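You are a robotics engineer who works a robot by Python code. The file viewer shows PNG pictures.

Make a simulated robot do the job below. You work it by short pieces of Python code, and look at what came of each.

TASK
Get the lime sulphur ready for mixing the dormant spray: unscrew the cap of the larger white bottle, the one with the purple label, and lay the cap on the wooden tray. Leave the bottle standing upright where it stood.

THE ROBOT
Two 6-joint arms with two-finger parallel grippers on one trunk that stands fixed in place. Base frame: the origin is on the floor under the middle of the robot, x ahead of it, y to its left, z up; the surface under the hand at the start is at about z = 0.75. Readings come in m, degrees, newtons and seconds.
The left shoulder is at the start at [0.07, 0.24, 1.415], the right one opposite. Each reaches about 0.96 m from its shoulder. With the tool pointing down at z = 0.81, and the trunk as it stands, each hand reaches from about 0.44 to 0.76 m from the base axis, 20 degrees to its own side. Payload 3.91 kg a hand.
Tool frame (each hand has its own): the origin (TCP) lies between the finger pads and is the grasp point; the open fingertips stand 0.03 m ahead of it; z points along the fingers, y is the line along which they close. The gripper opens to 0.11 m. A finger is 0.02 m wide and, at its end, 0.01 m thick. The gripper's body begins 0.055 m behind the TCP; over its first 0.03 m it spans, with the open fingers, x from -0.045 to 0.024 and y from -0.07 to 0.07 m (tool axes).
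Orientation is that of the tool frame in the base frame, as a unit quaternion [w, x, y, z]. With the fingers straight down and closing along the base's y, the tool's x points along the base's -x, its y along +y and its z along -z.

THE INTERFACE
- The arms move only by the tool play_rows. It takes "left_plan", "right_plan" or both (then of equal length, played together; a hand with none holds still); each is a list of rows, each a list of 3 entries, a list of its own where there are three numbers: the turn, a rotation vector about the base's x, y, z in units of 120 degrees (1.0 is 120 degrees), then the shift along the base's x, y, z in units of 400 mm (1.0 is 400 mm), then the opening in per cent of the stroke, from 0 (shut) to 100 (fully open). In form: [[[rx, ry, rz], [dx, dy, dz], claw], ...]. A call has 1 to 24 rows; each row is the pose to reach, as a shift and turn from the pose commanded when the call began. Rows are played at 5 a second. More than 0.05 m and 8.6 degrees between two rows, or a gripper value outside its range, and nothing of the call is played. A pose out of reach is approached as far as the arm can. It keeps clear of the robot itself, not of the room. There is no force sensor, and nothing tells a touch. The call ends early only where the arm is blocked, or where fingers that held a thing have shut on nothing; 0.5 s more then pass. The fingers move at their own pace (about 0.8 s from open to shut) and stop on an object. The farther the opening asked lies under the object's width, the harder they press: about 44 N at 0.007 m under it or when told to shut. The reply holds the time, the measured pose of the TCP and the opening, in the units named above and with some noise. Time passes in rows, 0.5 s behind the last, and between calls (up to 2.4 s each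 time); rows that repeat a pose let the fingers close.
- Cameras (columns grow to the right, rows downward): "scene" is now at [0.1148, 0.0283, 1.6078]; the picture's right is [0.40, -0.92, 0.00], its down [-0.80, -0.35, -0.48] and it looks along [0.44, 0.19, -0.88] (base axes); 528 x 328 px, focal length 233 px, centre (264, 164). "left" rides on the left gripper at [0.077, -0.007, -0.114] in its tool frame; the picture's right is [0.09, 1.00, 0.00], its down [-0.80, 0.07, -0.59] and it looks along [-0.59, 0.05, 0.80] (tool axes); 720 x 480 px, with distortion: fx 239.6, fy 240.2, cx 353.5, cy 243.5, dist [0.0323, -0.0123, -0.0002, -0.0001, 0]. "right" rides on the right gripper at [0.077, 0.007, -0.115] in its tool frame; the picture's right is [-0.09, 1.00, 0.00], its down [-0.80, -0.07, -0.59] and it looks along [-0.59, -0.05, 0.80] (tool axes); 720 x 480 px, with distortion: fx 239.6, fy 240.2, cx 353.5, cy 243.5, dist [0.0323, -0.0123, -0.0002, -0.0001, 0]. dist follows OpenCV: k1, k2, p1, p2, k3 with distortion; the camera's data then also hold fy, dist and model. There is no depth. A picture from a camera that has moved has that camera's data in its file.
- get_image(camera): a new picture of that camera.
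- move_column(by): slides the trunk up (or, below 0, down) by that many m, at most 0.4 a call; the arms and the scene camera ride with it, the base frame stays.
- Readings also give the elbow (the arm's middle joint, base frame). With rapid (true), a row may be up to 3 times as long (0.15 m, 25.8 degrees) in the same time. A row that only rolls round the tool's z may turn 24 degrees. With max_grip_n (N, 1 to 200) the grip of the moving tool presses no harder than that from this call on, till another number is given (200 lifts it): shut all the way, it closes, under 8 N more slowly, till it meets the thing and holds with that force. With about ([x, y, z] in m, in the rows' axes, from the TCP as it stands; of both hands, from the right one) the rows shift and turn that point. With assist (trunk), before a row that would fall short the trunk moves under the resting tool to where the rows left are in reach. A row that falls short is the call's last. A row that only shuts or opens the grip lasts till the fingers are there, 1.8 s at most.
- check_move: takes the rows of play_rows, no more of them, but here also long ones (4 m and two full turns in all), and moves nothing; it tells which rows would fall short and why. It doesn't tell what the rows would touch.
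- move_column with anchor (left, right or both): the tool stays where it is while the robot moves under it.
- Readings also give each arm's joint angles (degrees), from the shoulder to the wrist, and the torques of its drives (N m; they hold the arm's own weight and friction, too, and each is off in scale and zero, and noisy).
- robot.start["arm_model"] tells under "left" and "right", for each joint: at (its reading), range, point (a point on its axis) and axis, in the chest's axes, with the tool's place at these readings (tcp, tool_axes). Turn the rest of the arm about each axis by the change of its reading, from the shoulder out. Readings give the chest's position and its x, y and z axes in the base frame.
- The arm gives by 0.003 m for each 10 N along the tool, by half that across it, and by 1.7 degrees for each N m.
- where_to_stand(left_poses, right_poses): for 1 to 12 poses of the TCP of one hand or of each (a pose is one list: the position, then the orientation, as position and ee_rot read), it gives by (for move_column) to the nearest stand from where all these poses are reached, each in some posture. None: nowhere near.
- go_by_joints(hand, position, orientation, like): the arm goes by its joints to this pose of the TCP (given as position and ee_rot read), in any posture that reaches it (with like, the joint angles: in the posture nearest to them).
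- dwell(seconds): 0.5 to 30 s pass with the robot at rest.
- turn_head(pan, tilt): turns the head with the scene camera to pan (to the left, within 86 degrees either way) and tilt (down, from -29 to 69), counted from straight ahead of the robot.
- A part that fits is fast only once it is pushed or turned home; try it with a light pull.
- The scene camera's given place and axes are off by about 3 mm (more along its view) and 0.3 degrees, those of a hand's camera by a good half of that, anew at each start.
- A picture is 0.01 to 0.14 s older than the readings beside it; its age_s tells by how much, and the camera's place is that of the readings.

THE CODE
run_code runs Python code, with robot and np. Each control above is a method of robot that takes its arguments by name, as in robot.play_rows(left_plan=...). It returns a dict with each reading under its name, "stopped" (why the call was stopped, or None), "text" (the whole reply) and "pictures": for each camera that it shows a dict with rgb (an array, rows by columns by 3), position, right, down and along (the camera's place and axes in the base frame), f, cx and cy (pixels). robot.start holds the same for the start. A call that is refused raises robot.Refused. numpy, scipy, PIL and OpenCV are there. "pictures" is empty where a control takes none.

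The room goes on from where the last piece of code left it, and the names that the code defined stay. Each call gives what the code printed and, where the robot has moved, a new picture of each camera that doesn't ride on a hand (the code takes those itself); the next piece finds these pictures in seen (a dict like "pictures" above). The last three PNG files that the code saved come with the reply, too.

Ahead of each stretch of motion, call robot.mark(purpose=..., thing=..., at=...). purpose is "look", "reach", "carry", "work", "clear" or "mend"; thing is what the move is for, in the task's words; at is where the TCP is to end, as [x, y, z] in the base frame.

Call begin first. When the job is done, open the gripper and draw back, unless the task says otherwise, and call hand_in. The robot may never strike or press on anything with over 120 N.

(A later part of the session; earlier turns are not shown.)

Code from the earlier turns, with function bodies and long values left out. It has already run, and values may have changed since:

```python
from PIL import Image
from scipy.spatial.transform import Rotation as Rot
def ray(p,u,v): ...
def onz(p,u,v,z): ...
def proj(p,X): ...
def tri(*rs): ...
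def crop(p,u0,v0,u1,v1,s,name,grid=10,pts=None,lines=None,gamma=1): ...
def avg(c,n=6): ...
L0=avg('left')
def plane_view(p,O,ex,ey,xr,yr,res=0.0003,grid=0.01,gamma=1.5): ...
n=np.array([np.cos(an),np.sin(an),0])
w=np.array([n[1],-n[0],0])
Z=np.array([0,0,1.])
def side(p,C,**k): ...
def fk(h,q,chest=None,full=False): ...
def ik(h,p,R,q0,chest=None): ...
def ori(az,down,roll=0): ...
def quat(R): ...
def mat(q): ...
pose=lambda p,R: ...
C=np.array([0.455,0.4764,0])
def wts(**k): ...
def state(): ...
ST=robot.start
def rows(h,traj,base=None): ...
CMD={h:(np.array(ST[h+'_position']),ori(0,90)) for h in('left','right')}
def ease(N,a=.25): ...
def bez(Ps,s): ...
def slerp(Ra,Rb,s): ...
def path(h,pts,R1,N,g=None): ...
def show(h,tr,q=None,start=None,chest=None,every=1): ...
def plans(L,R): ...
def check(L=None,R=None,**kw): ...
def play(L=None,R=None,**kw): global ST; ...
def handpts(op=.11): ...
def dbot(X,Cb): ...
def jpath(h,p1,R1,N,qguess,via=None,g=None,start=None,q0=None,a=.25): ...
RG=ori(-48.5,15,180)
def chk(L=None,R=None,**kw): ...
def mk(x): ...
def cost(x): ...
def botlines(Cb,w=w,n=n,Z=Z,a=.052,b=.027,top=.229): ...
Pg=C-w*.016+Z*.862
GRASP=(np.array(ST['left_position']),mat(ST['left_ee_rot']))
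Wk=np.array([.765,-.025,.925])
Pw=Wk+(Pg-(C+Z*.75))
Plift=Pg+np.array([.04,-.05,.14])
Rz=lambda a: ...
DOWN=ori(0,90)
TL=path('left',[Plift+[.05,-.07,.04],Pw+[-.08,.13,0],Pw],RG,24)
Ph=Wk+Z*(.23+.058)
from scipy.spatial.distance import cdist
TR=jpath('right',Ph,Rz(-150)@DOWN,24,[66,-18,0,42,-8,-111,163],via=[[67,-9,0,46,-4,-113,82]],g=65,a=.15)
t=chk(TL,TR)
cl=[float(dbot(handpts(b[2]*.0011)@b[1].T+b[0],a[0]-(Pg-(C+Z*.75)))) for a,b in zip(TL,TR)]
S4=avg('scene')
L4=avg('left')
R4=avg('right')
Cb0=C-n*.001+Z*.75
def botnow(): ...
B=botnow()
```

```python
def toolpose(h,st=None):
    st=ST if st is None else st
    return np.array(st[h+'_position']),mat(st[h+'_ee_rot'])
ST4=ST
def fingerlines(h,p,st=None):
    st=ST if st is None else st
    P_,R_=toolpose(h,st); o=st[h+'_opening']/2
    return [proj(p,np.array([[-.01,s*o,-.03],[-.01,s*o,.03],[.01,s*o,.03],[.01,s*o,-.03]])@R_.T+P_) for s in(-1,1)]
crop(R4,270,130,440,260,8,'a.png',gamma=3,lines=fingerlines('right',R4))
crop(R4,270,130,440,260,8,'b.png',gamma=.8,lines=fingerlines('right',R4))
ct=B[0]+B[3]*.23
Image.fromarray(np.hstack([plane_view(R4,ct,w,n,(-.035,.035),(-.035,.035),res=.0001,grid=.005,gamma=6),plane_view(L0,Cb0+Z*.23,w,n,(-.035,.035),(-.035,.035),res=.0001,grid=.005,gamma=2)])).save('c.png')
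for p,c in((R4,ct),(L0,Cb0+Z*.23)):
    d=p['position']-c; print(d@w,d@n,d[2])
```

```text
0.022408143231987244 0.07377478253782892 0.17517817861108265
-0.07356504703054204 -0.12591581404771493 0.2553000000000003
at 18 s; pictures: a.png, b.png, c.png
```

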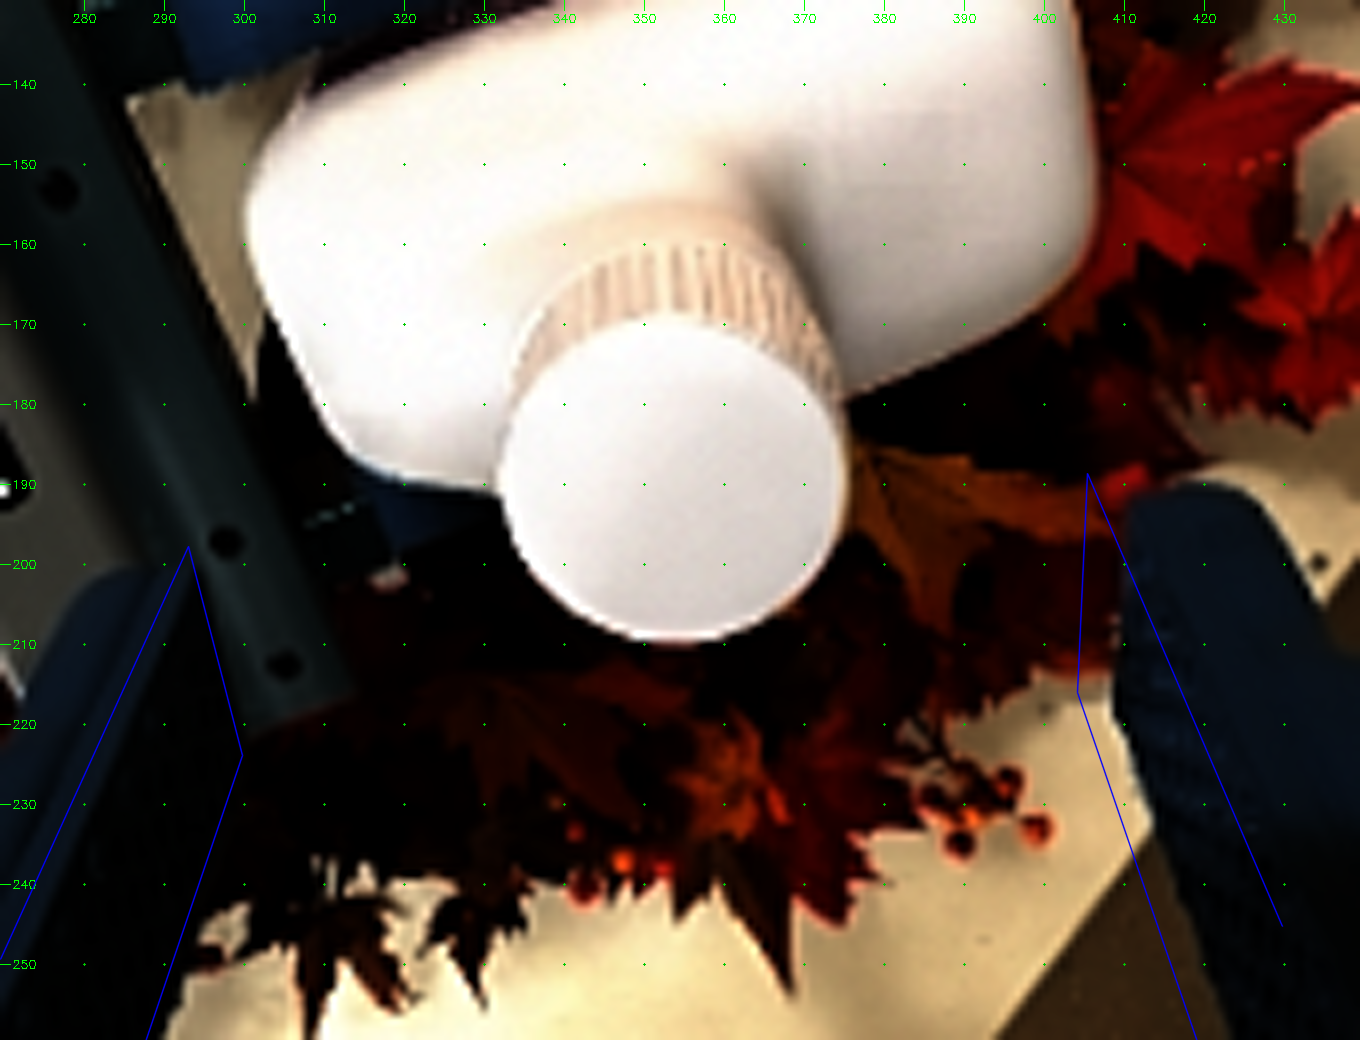

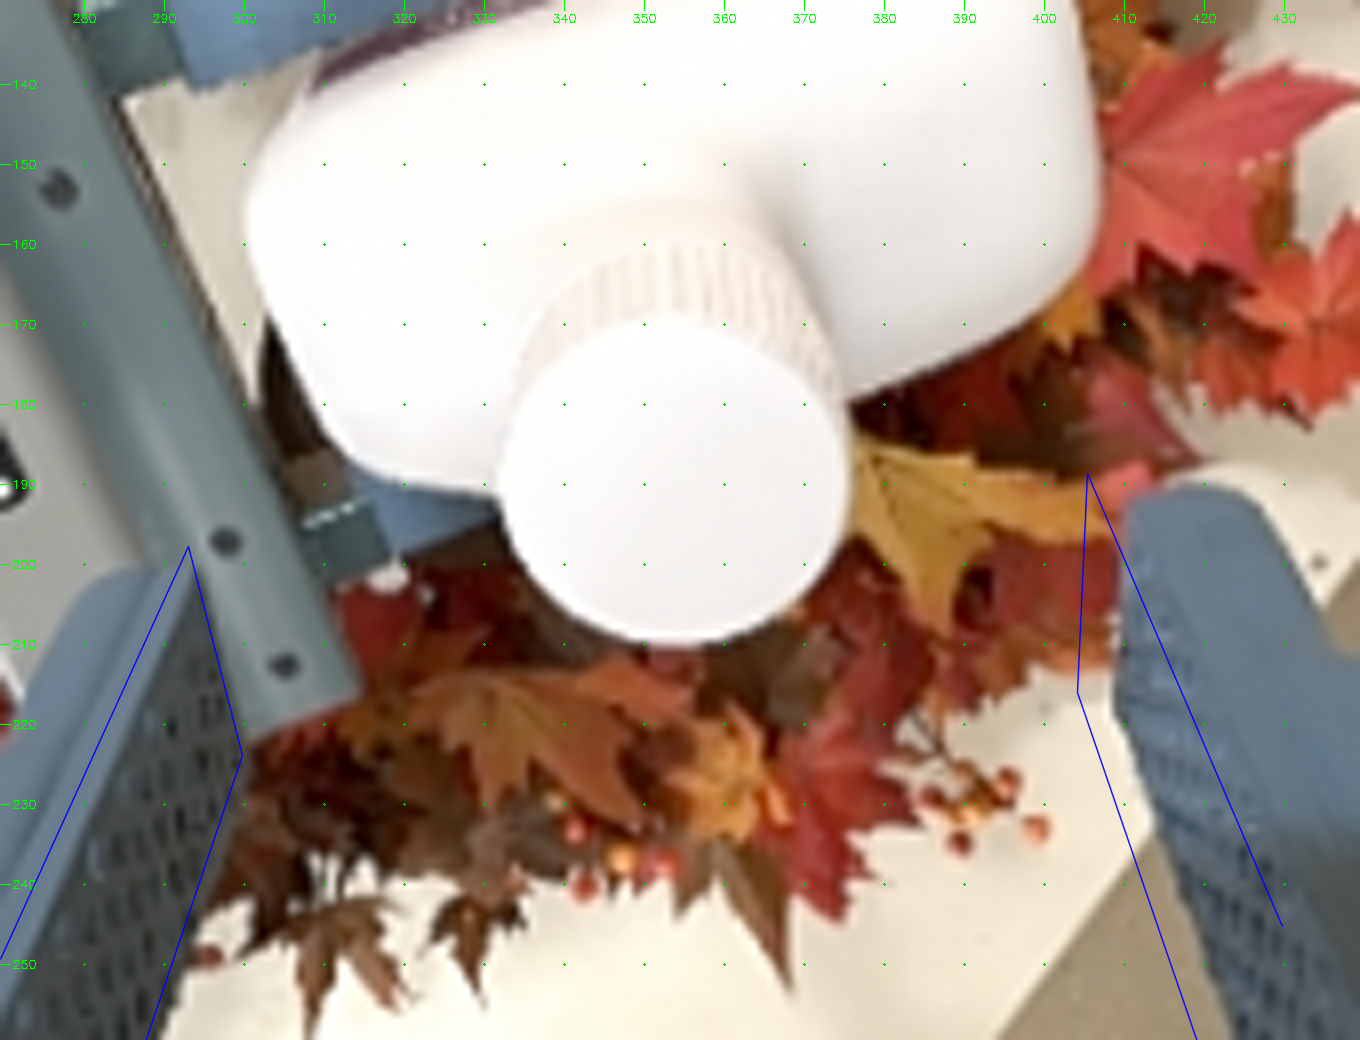

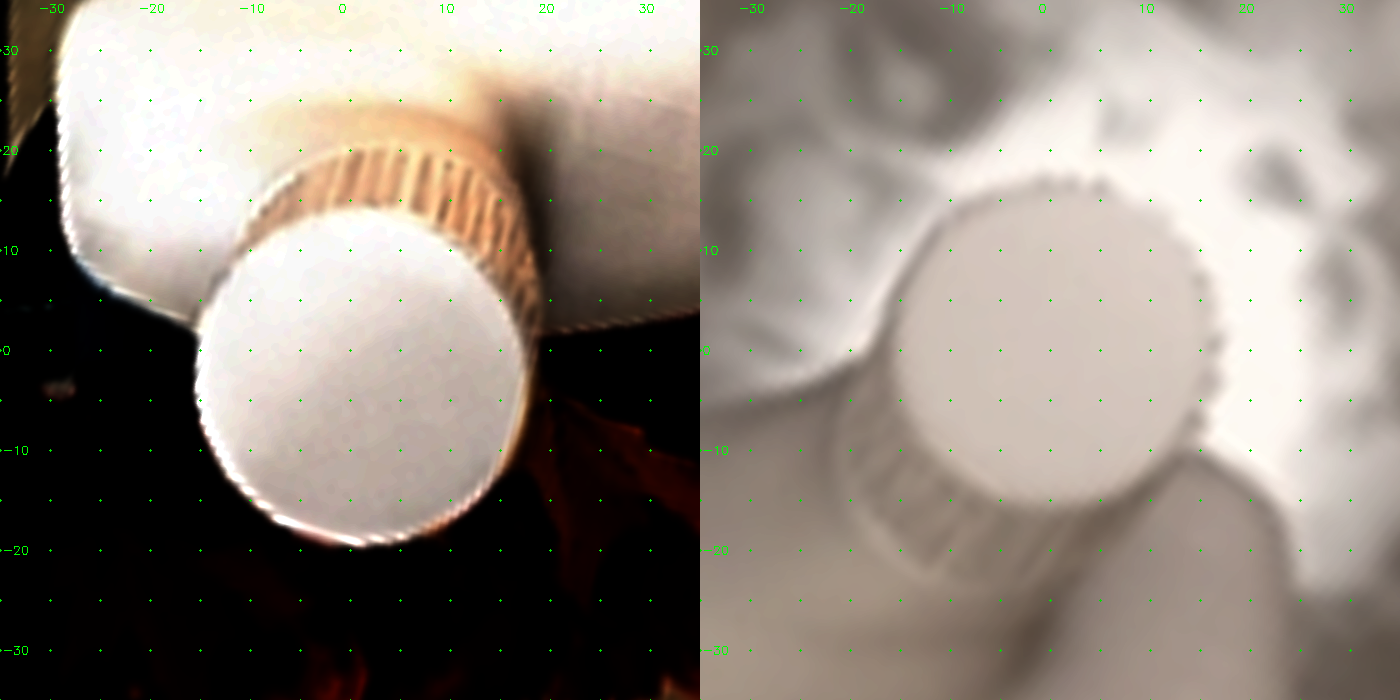

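```python
Pc=np.array([.765,-.0257,1.1635])
T=path('right',[Pc],Rz(-152)@DOWN,6,g=44)
check(None,T)
robot.mark(purpose='reach',thing='cap of the larger white bottle',at=Pc.tolist())
play(None,T)
R5=avg('right');L5=avg('left');S5=avg('scene');ST5=ST
B=botnow(); ct=B[0]+B[3]*.23; P_,R_=toolpose('right'); print('cap top in tool',R_.T@(ct-P_))
crop(R5,270,150,440,280,8,'a.png',gamma=2,lines=fingerlines('right',R5)+[proj(R5,l) for l in botlines(*B,top=.23)[2:]])
crop(S5,330,30,400,110,12,'b.png')
```

```text
every row is in reach
t: 19.5
left_position: [0.7523, -0.0123, 1.0376]
left_ee_rot: [0.249, 0.723, -0.327, 0.555]
left_opening: 0.0537
left_joint angles: [26.7, -12.1, 0.0, 70.1, 52.4, -49.2, 113.1]
left_joint torques: [25.64, -8.25, -1.39, 12.07, 1.67, 1.06, 0.31]
left_elbow: [0.2692, 0.1512, 1.067]
right_position: [0.7628, -0.0275, 1.1649]
right_ee_rot: [0.0, 0.97, 0.243, -0.002]
right_opening: 0.0482
right_joint angles: [62.2, -18.6, 0.0, 47.4, -9.3, -110.5, 165.3]
right_joint torques: [30.11, -4.48, -0.73, 10.26, -0.7, 0.58, 0.23]
right_elbow: [0.4228, -0.108, 1.2505]
right joints allow a turn about the tool's z of: [0.0, -330.0]
trunk travel left (down, up): [-0.91, 0.03]
chest position: [0.0079, 0.0, 1.4138]
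chest axes: [[1.0, 0.0, -0.0052], [0.0, 1.0, -0.0001], [0.0052, 0.0001, 1.0]]
head pan, tilt: [23.5, 60.9]
left err mm [-2.0981  0.7167  0.6   ] deg [ 0.1505 -0.09   -0.0446]
right err mm [-2.2 -1.8  1.4] deg [-0.0554  0.2224  0.1281]
cap top in tool [ 0.0013 -0.0013  0.0118]
at 20 s; pictures: scene, a.png, b.png
```

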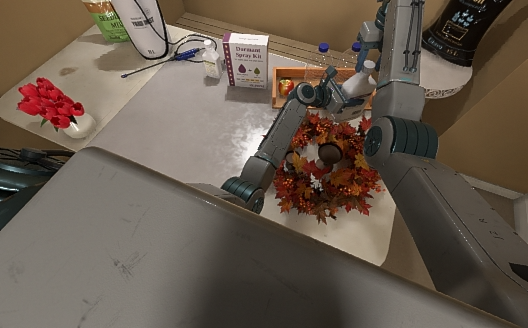

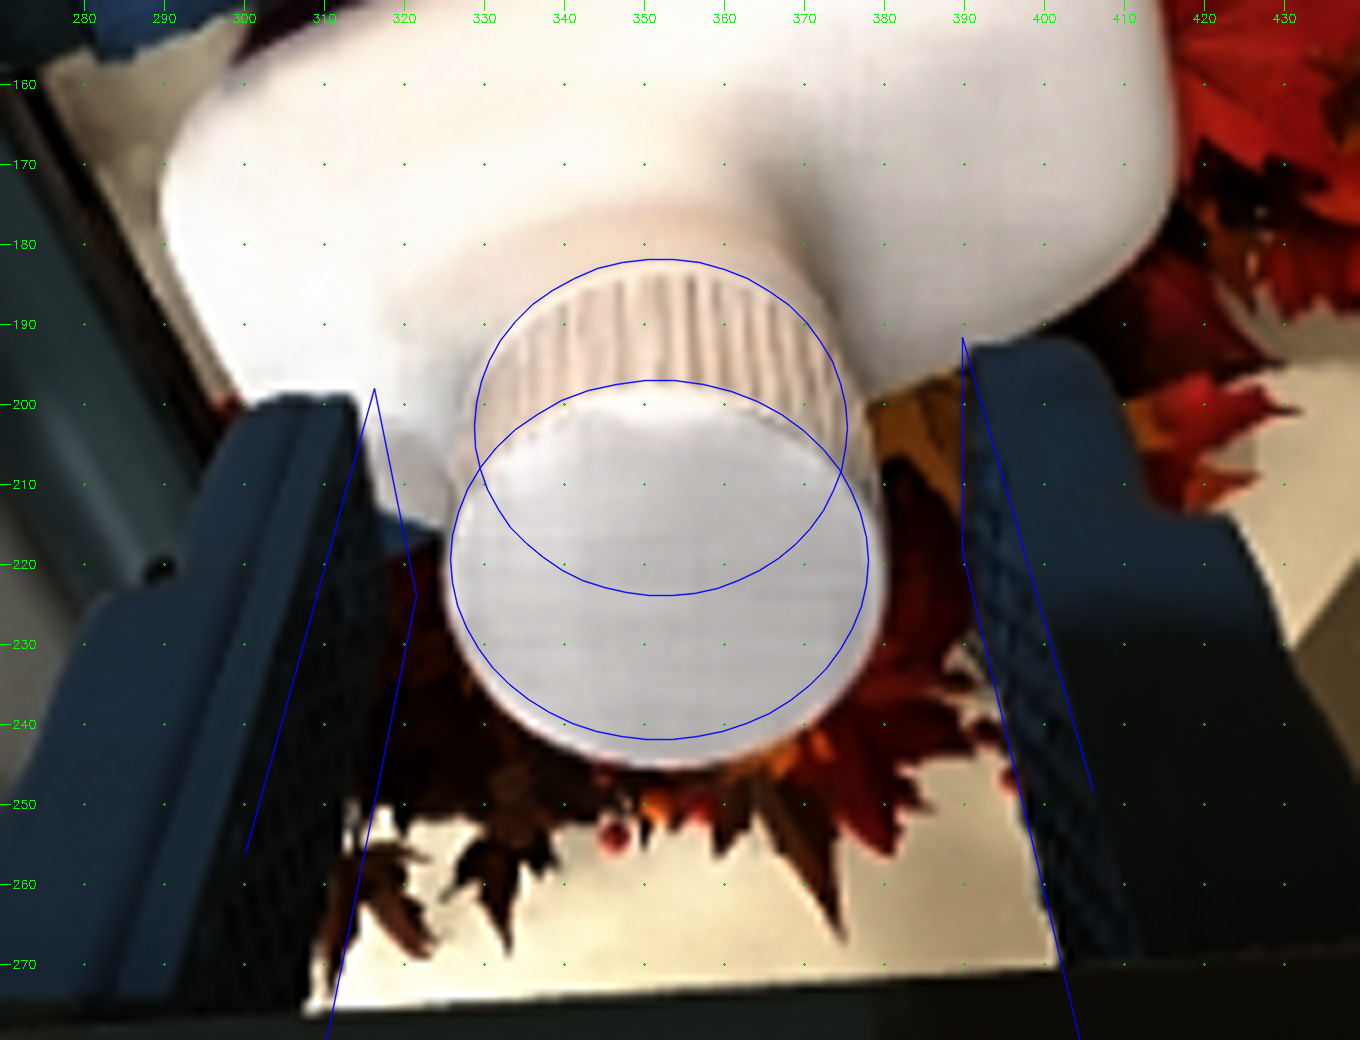

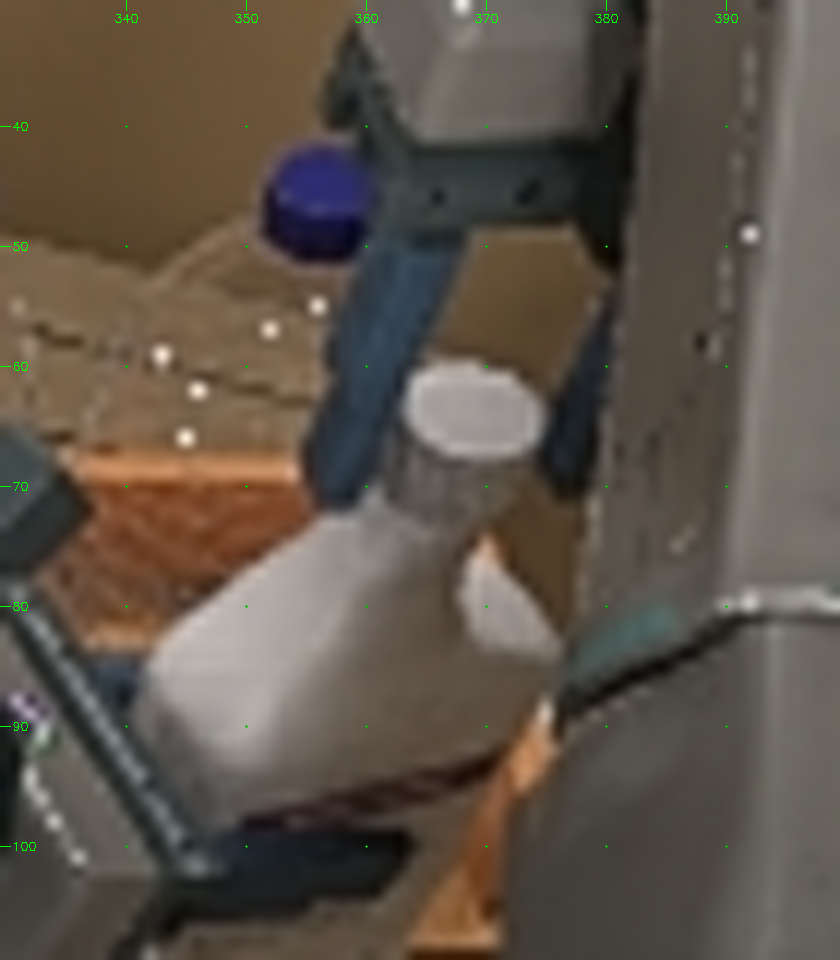

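```python
robot.mark(purpose='work',thing='cap of the larger white bottle',at=Pc.tolist())
def brief(r): return {k:r[k] for k in('t','left_opening','right_opening','left_joint torques','right_joint torques','right_joint angles')}
play(None,[(Pc,Rz(-152)@DOWN,0)])
R6=avg('right',3);L6=avg('left',3);ST6=ST
assert .028<ST['right_opening']<.037
PITCH=.003
T=[(Pc+Z*PITCH*a/360,Rz(-152+a)@DOWN,0) for a in (3,8,15,23,31,39,47,55,63,71,79,86,90)]
play(None,T)
R7=avg('right',3);L7=avg('left',3);S7=avg('scene',3);ST7=ST
Image.fromarray(np.hstack([R6['rgb'][130:290,270:440],R7['rgb'][130:290,270:440]])).resize((1530,720),Image.BICUBIC).save('a.png')
Image.fromarray(np.hstack([p['rgb'][:280,280:450] for p in(L5,L6,L7)])).resize((1530,840),Image.BICUBIC).save('b.png')
crop(S7,330,30,400,110,12,'c.png')
```

```text
t: 20.9
left_position: [0.7531, -0.0126, 1.0387]
left_ee_rot: [0.25, 0.723, -0.327, 0.555]
left_opening: 0.0537
left_joint angles: [26.7, -12.1, 0.0, 70.0, 52.5, -49.1, 113.1]
left_joint torques: [26.02, -9.0, -1.29, 12.63, 1.87, 0.84, 0.25]
left_elbow: [0.2692, 0.1512, 1.067]
right_position: [0.7631, -0.0254, 1.1665]
right_ee_rot: [0.0, 0.97, 0.243, -0.003]
right_opening: 0.0324
right_joint angles: [62.2, -18.6, 0.0, 47.3, -9.2, -110.6, 165.4]
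right_joint torques: [29.31, -5.95, -0.68, 10.26, -0.57, 0.92, 0.08]
right_elbow: [0.4227, -0.1086, 1.2517]
right joints allow a turn about the tool's z of: [0.0, -330.0]
trunk travel left (down, up): [-0.91, 0.03]
chest position: [0.008, 0.0001, 1.4138]
chest axes: [[1.0, 0.0, -0.0053], [0.0, 1.0, -0.0002], [0.0053, 0.0002, 1.0]]
head pan, tilt: [23.5, 60.9]
left err mm [-1.2981  0.4167  1.7   ] deg [ 0.0676 -0.0526 -0.1082]
right err mm [-1.9  0.3  3. ] deg [-0.0832  0.3336  0.1281]
t: 24.1
left_position: [0.7533, -0.0122, 1.0364]
left_ee_rot: [0.25, 0.725, -0.327, 0.553]
left_opening: 0.0537
left_joint angles: [26.6, -12.1, 0.0, 70.2, 52.0, -49.4, 113.6]
left_joint torques: [26.87, -9.11, -1.33, 12.96, 1.83, 1.34, 0.24]
left_elbow: [0.2692, 0.1512, 1.067]
right_position: [0.7636, -0.0267, 1.166]
right_ee_rot: [0.005, 0.514, 0.858, 0.001]
right_opening: 0.0324
right_joint angles: [61.9, -18.8, 0.0, 48.2, -9.8, -110.3, 75.0]
right_joint torques: [28.71, -4.96, -0.51, 9.58, -0.4, -0.12, 0.15]
right_elbow: [0.4236, -0.107, 1.2487]
right joints allow a turn about the tool's z of: [90.0, -240.0]
trunk travel left (down, up): [-0.91, 0.03]
chest position: [0.008, 0.0003, 1.4138]
chest axes: [[1.0, 0.0, -0.0053], [0.0, 1.0, -0.0004], [0.0053, 0.0004, 1.0]]
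head pan, tilt: [23.5, 60.9]
left err mm [-1.0981  0.8167 -0.6   ] deg [ 0.1995  0.2402 -0.0908]
right err mm [-1.4  -1.    1.75] deg [-0.1968 -0.55    0.1511]
at 24 s; pictures: scene, a.png, b.png, c.png
```

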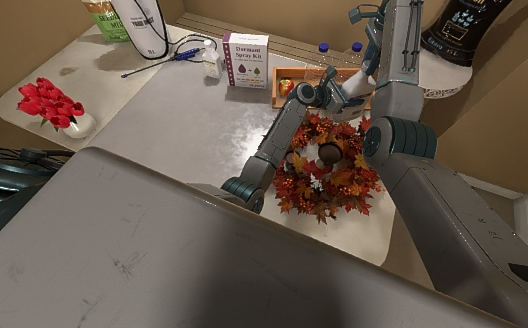

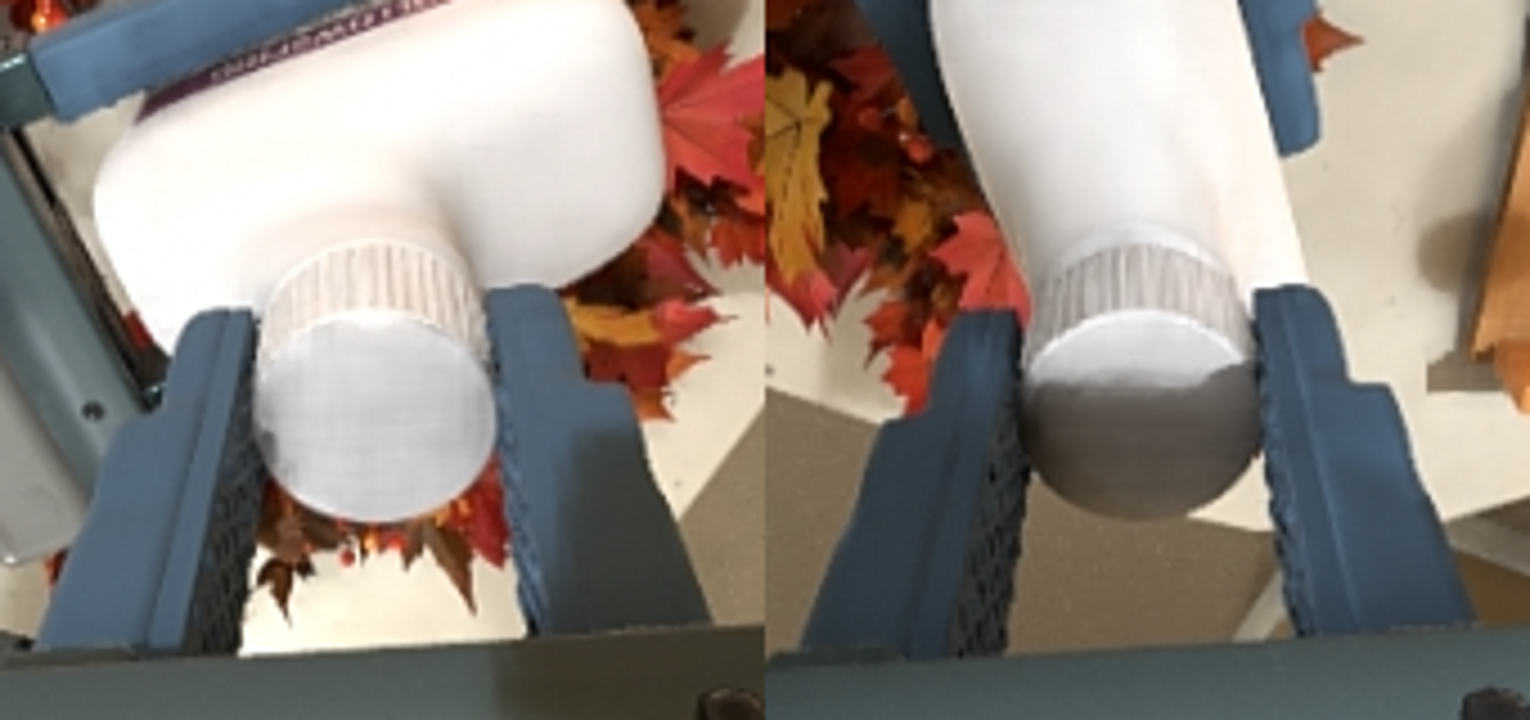

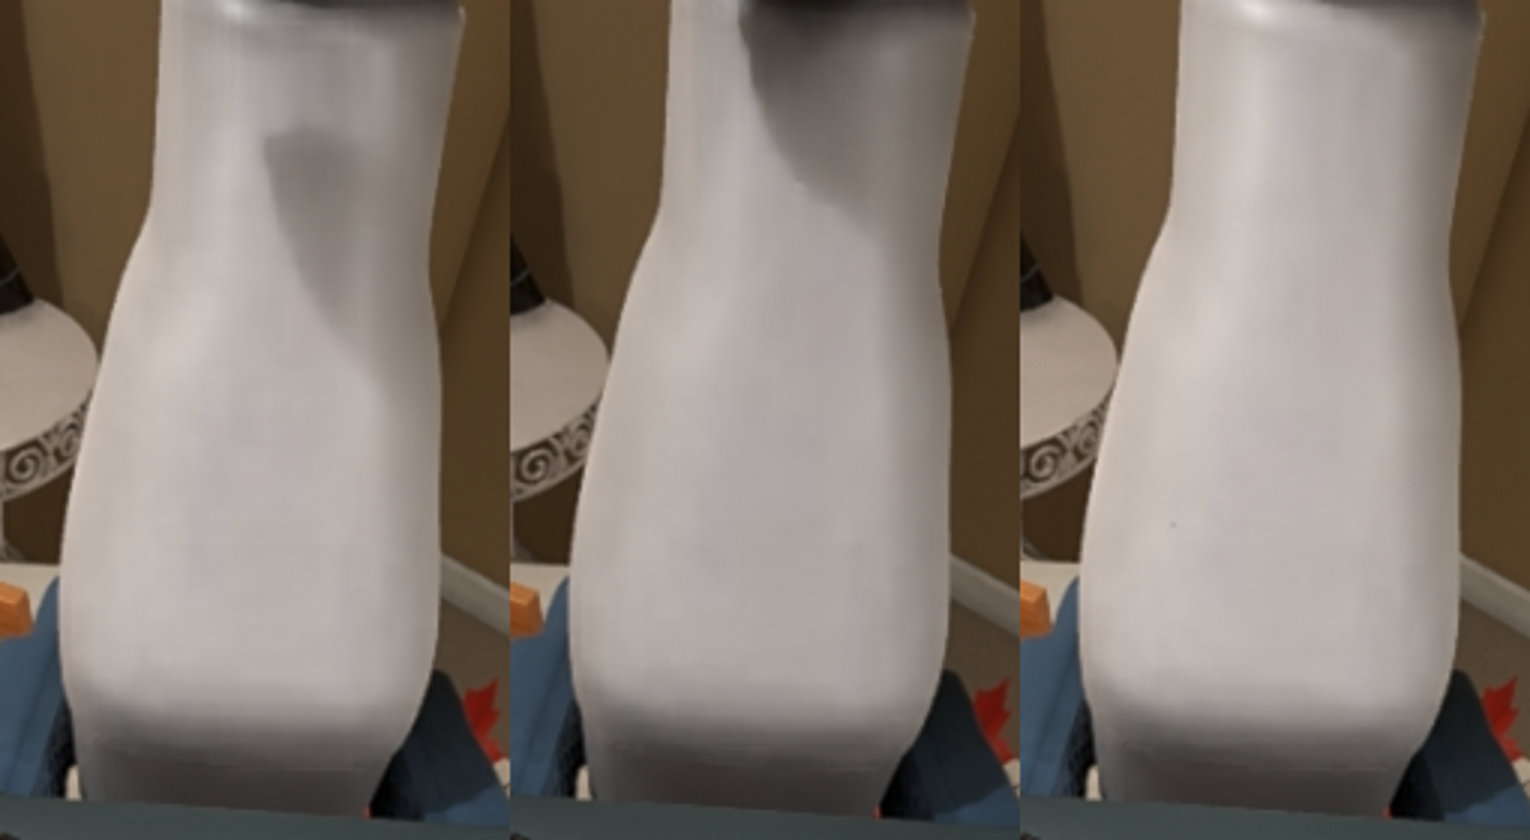

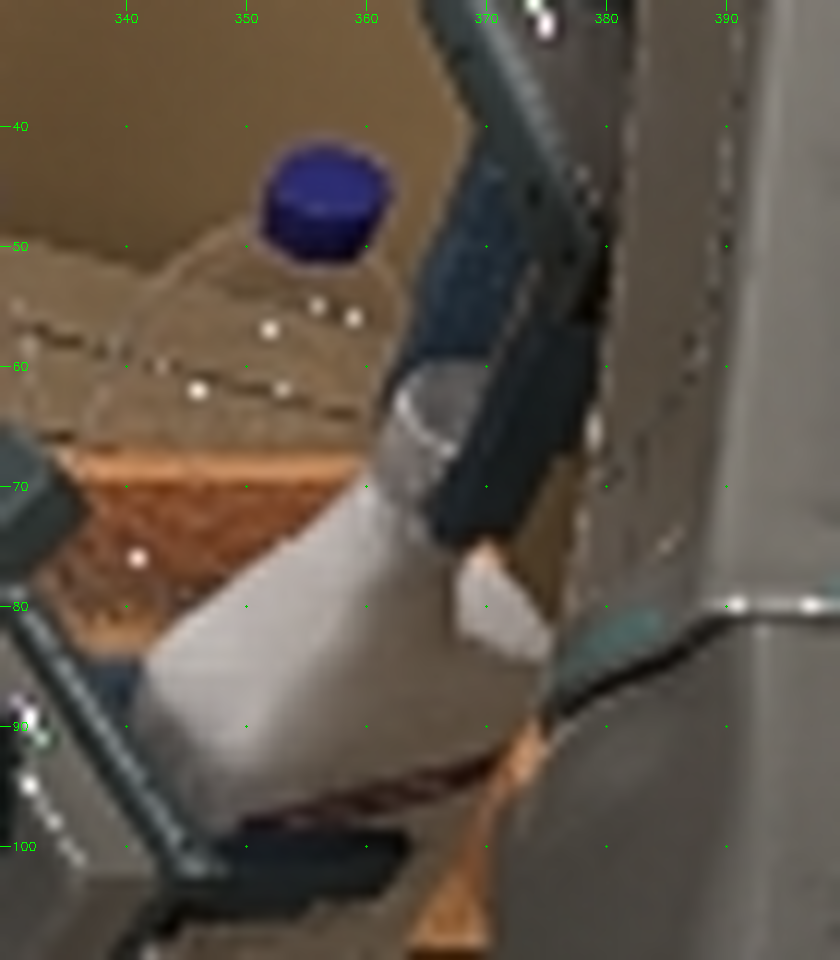

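```python
def rows(h,traj,base=None):
    p0,R0_=CMD[h] if base is None else base
    out=[];prev=np.zeros(3)
    for p,R,g in traj:
        v=Rot.from_matrix(R@R0_.T).as_rotvec(); a=np.linalg.norm(v)
        if a>1e-6: v=min((v+k*2*np.pi*v/a for k in(-1,0,1)),key=lambda x:np.linalg.norm(x-prev))
        prev=v
        out.append([list(map(float,np.degrees(v)/120)),list(map(float,(np.array(p)-p0)/.4)),float(g)])
    return out
p0=CMD['right'][0]
T=[(p0+Z*.004*s,Rz(-62+240*s)@DOWN,0) for s in ease(18,.15)]
check(None,T)
robot.mark(purpose='work',thing='cap of the larger white bottle',at=T[-1][0].tolist())
play(None,T)
R8=avg('right',3);L8=avg('left',3);S8=avg('scene',3);ST8=ST
print('dz',[round(s['right_position'][2]-s['left_position'][2],4) for s in(ST5,ST6,ST7,ST8)])
Image.fromarray(np.hstack([R6['rgb'][130:290,270:440],R8['rgb'][130:290,270:440]])).resize((1530,720),Image.BICUBIC).save('a.png')
Image.fromarray(np.hstack([p['rgb'][:280,280:450] for p in(L5,L7,L8)])).resize((1530,840),Image.BICUBIC).save('b.png')
crop(S8,330,30,400,110,12,'c.png')
```

```text
every row is in reach
t: 28.2
left_position: [0.7538, -0.014, 1.0372]
left_ee_rot: [0.249, 0.723, -0.33, 0.553]
left_opening: 0.0537
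left_joint angles: [26.8, -12.1, 0.0, 70.1, 52.0, -49.7, 113.4]
left_joint torques: [23.45, -8.2, -1.46, 11.65, 1.82, 0.77, 0.37]
left_elbow: [0.2703, 0.1565, 1.069]
right_position: [0.7636, -0.0266, 1.1707]
right_ee_rot: [0.002, 1.0, -0.019, -0.003]
right_opening: 0.0325
right_joint angles: [62.5, -18.7, 0.0, 47.4, -9.5, -110.9, -164.6]
right_joint torques: [31.02, -6.55, -0.95, 11.62, -0.5, 0.91, 0.18]
right_elbow: [0.4251, -0.1107, 1.2549]
right joints allow a turn about the tool's z of: [330.0, 0.0]
trunk travel left (down, up): [-0.91, 0.03]
chest position: [0.0081, 0.0, 1.4138]
chest axes: [[1.0, 0.0, -0.0054], [0.0, 1.0, -0.0001], [0.0054, 0.0001, 1.0]]
head pan, tilt: [23.5, 60.9]
left err mm [-0.5981 -0.9833  0.2   ] deg [ 0.4161 -0.0102 -0.3507]
right err mm [-1.4  -0.9   2.45] deg [-0.2231  0.3477 -0.177 ]
dz [0.1273, 0.1278, 0.1296, 0.1335]
at 28 s; pictures: scene, a.png, b.png, c.png
```

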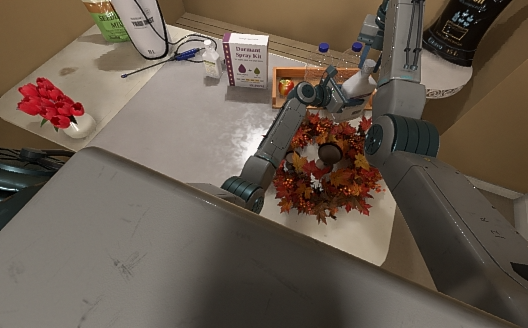

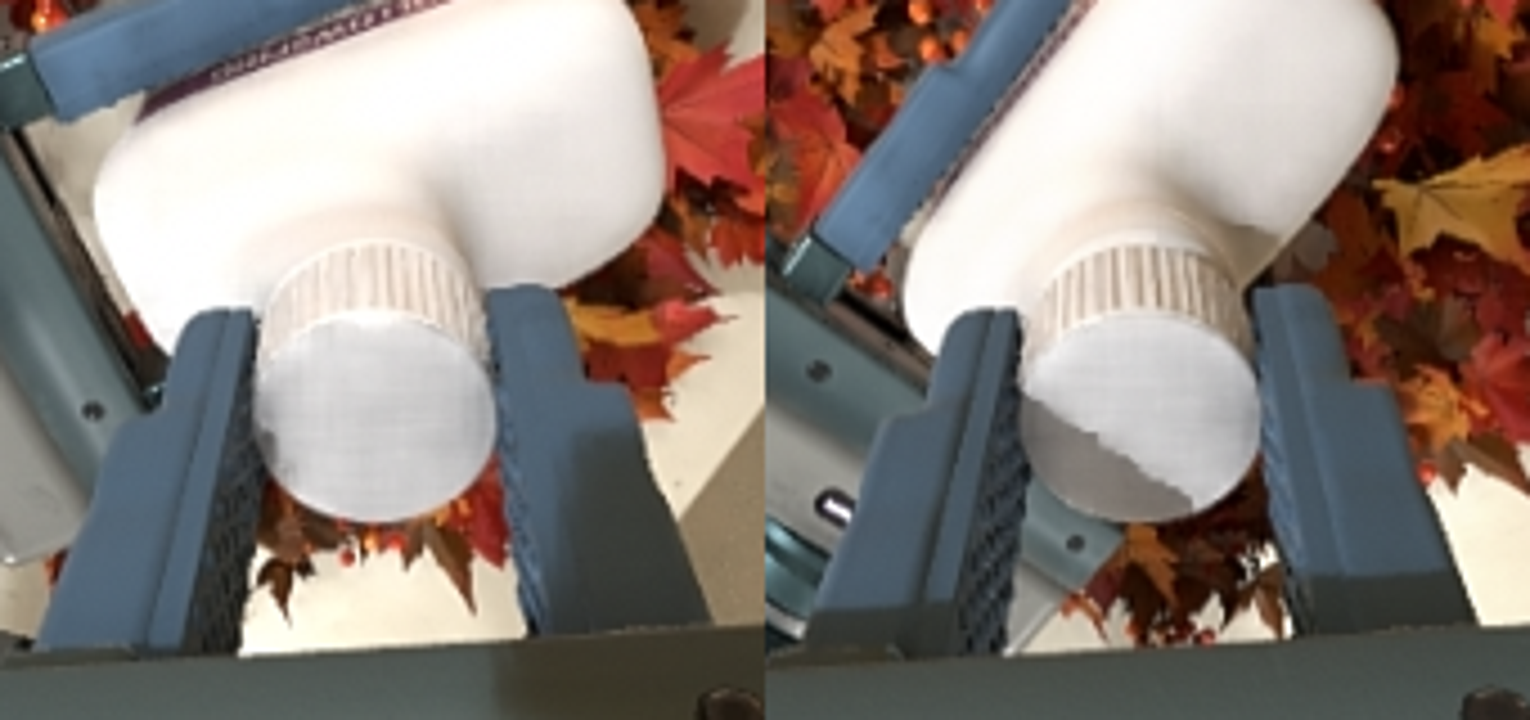

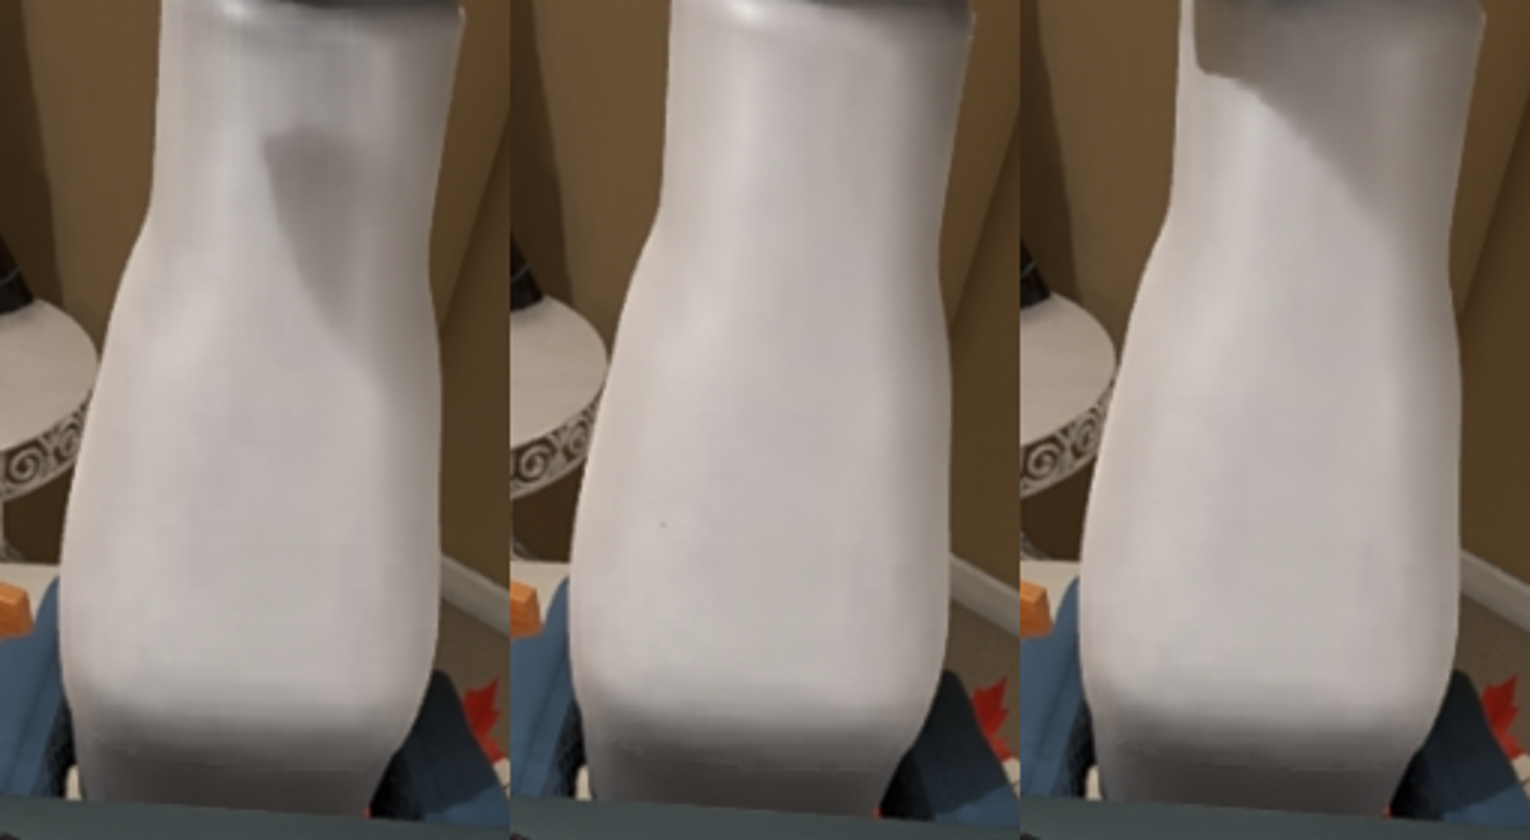

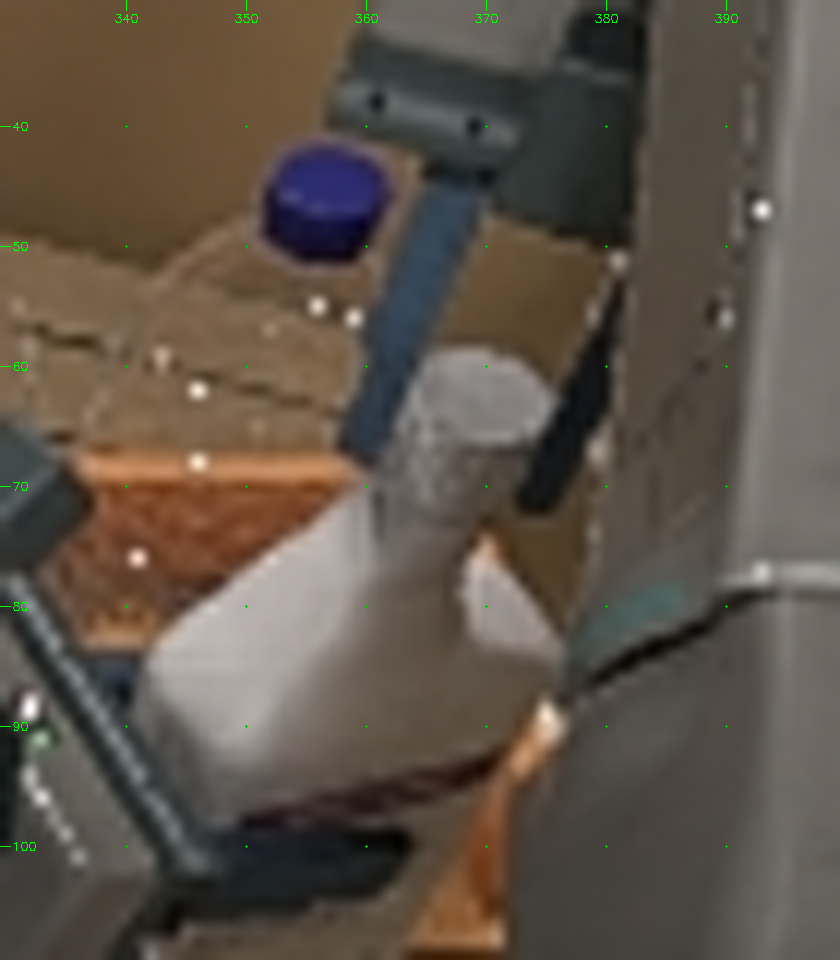

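```python
p0,Rc=CMD['right']
T=[(p0+Z*d,Rc,0) for d in(.002,.004,.006)]
robot.mark(purpose='work',thing='cap of the larger white bottle',at=T[-1][0].tolist())
play(None,T)
R9=avg('right',3);L9=avg('left',3);S9=avg('scene',3);ST9=ST
print('dz',[round(s['right_position'][2]-s['left_position'][2],4) for s in(ST5,ST6,ST7,ST8,ST9)])
Image.fromarray(np.hstack([R8['rgb'][130:290,270:440],R9['rgb'][130:290,270:440]])).resize((1530,720),Image.BICUBIC).save('a.png')
Image.fromarray(np.hstack([p['rgb'][:280,280:450] for p in(L5,L8,L9)])).resize((1530,840),Image.BICUBIC).save('b.png')
crop(S9,330,30,400,110,12,'c.png')
```

```text
t: 29.1
left_position: [0.7539, -0.0132, 1.0401]
left_ee_rot: [0.25, 0.723, -0.33, 0.554]
left_opening: 0.0537
left_joint angles: [26.9, -12.1, 0.0, 70.3, 52.0, -49.8, 113.5]
left_joint torques: [18.98, -6.99, -1.25, 8.61, 0.61, 0.1, 0.38]
left_elbow: [0.2679, 0.1536, 1.0702]
right_position: [0.7622, -0.0264, 1.1721]
right_ee_rot: [0.004, 1.0, -0.019, -0.002]
right_opening: 0.0325
right_joint angles: [62.7, -18.7, 0.0, 47.5, -9.5, -111.2, -164.6]
right_joint torques: [37.49, -6.58, -1.39, 14.78, -0.43, 0.79, 0.17]
right_elbow: [0.4252, -0.1075, 1.2561]
right joints allow a turn about the tool's z of: [330.0, 0.0]
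trunk travel left (down, up): [-0.91, 0.03]
chest position: [0.008, 0.0001, 1.4138]
chest axes: [[1.0, 0.0, -0.0053], [0.0, 1.0, -0.0002], [0.0053, 0.0002, 1.0]]
head pan, tilt: [23.5, 60.9]
left err mm [-0.4981 -0.1833  3.1   ] deg [ 0.2956 -0.0557 -0.3853]
right err mm [-2.8  -0.7  -2.15] deg [-0.4542  0.2371 -0.177 ]
dz [0.1273, 0.1278, 0.1296, 0.1335, 0.132]
at 29 s; pictures: scene, a.png, b.png, c.png
```

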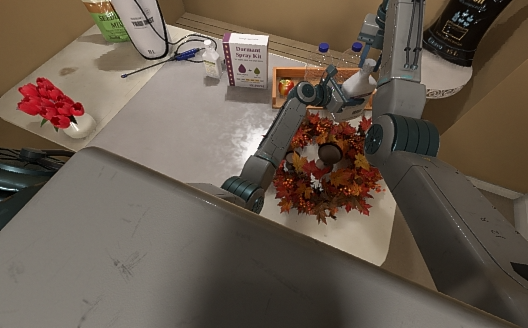

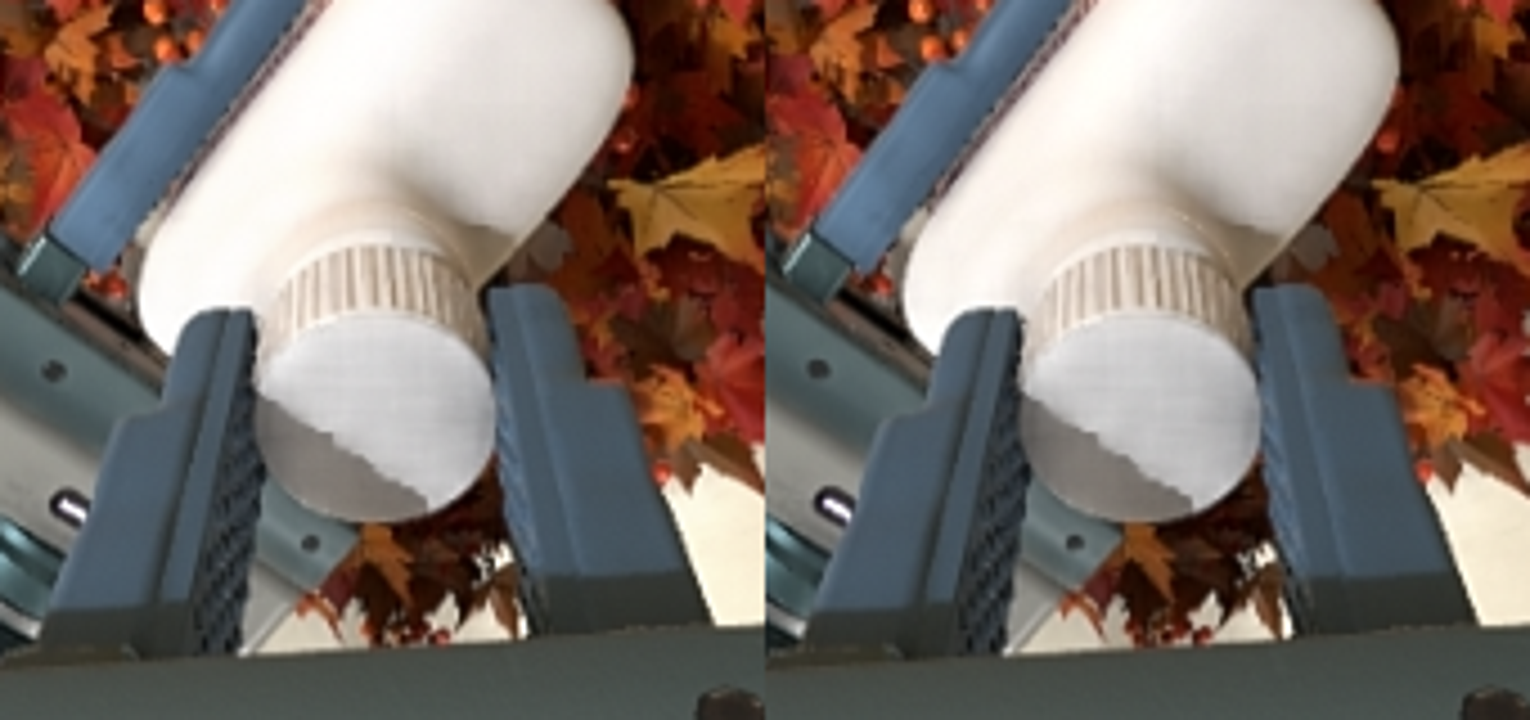

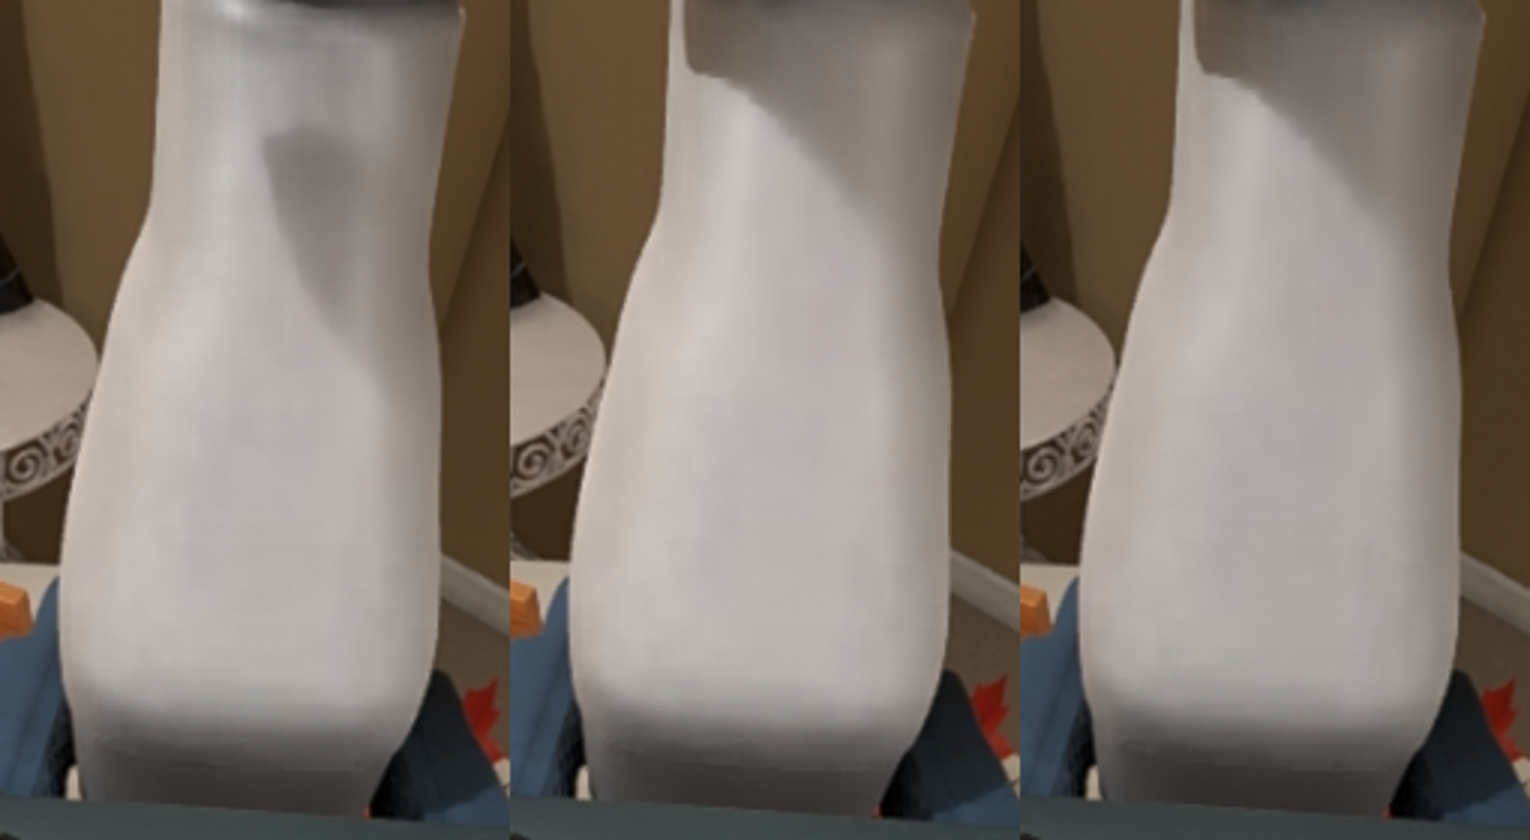

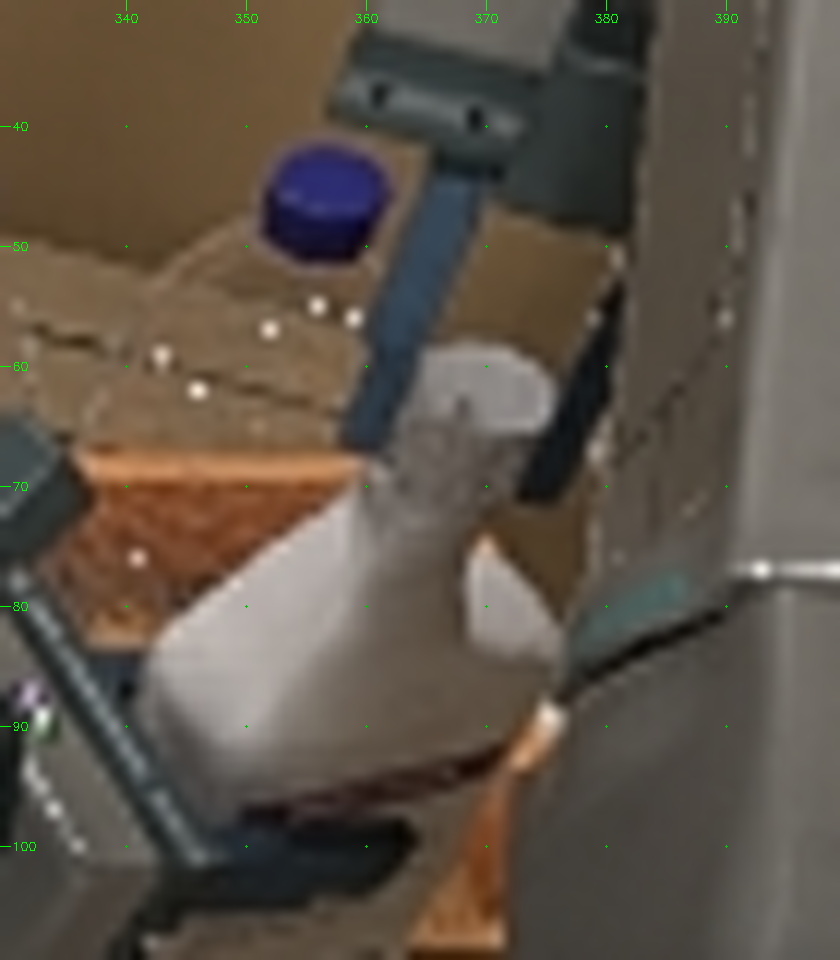

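```python
Pc2=Pc+Z*.0042
robot.mark(purpose='work',thing='cap of the larger white bottle',at=Pc2.tolist())
T=[(Pc2,Rc,0),(Pc2,Rc,46)]+[(Pc2,Rz(178-330*s)@DOWN,46) for s in ease(17,.15)]
check(None,T)
play(None,T)
R10=avg('right',3)
Image.fromarray(np.hstack([R5['rgb'][130:290,270:440],R10['rgb'][130:290,270:440]])).resize((1530,720),Image.BICUBIC).save('a.png')
```

```text
every row is in reach
t: 33.9
left_position: [0.7528, -0.0125, 1.0377]
left_ee_rot: [0.251, 0.724, -0.324, 0.555]
left_opening: 0.0537
left_joint angles: [26.7, -12.1, 0.0, 70.1, 52.5, -49.2, 113.5]
left_joint torques: [25.36, -8.01, -1.3, 12.31, 1.75, 1.05, 0.3]
left_elbow: [0.2704, 0.1543, 1.0651]
right_position: [0.7648, -0.0251, 1.1695]
right_ee_rot: [-0.001, 0.971, 0.241, 0.0]
right_opening: 0.0503
right_joint angles: [62.4, -18.6, 0.0, 47.6, -9.0, -110.8, 165.5]
right_joint torques: [28.78, -5.82, -1.37, 10.73, -0.84, 0.43, 0.19]
right_elbow: [0.4224, -0.106, 1.2519]
right joints allow a turn about the tool's z of: [0.0, -330.0]
trunk travel left (down, up): [-0.91, 0.03]
chest position: [0.008, 0.0, 1.4138]
chest axes: [[1.0, 0.0, -0.0053], [0.0, 1.0, -0.0001], [0.0053, 0.0001, 1.0]]
head pan, tilt: [23.5, 60.9]
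left err mm [-1.5981  0.5167  0.7   ] deg [-0.1774  0.1342  0.1142]
right err mm [-0.2  0.6  1.8] deg [ 0.1111  0.0277 -0.122 ]
at 34 s; pictures: scene, a.png
```

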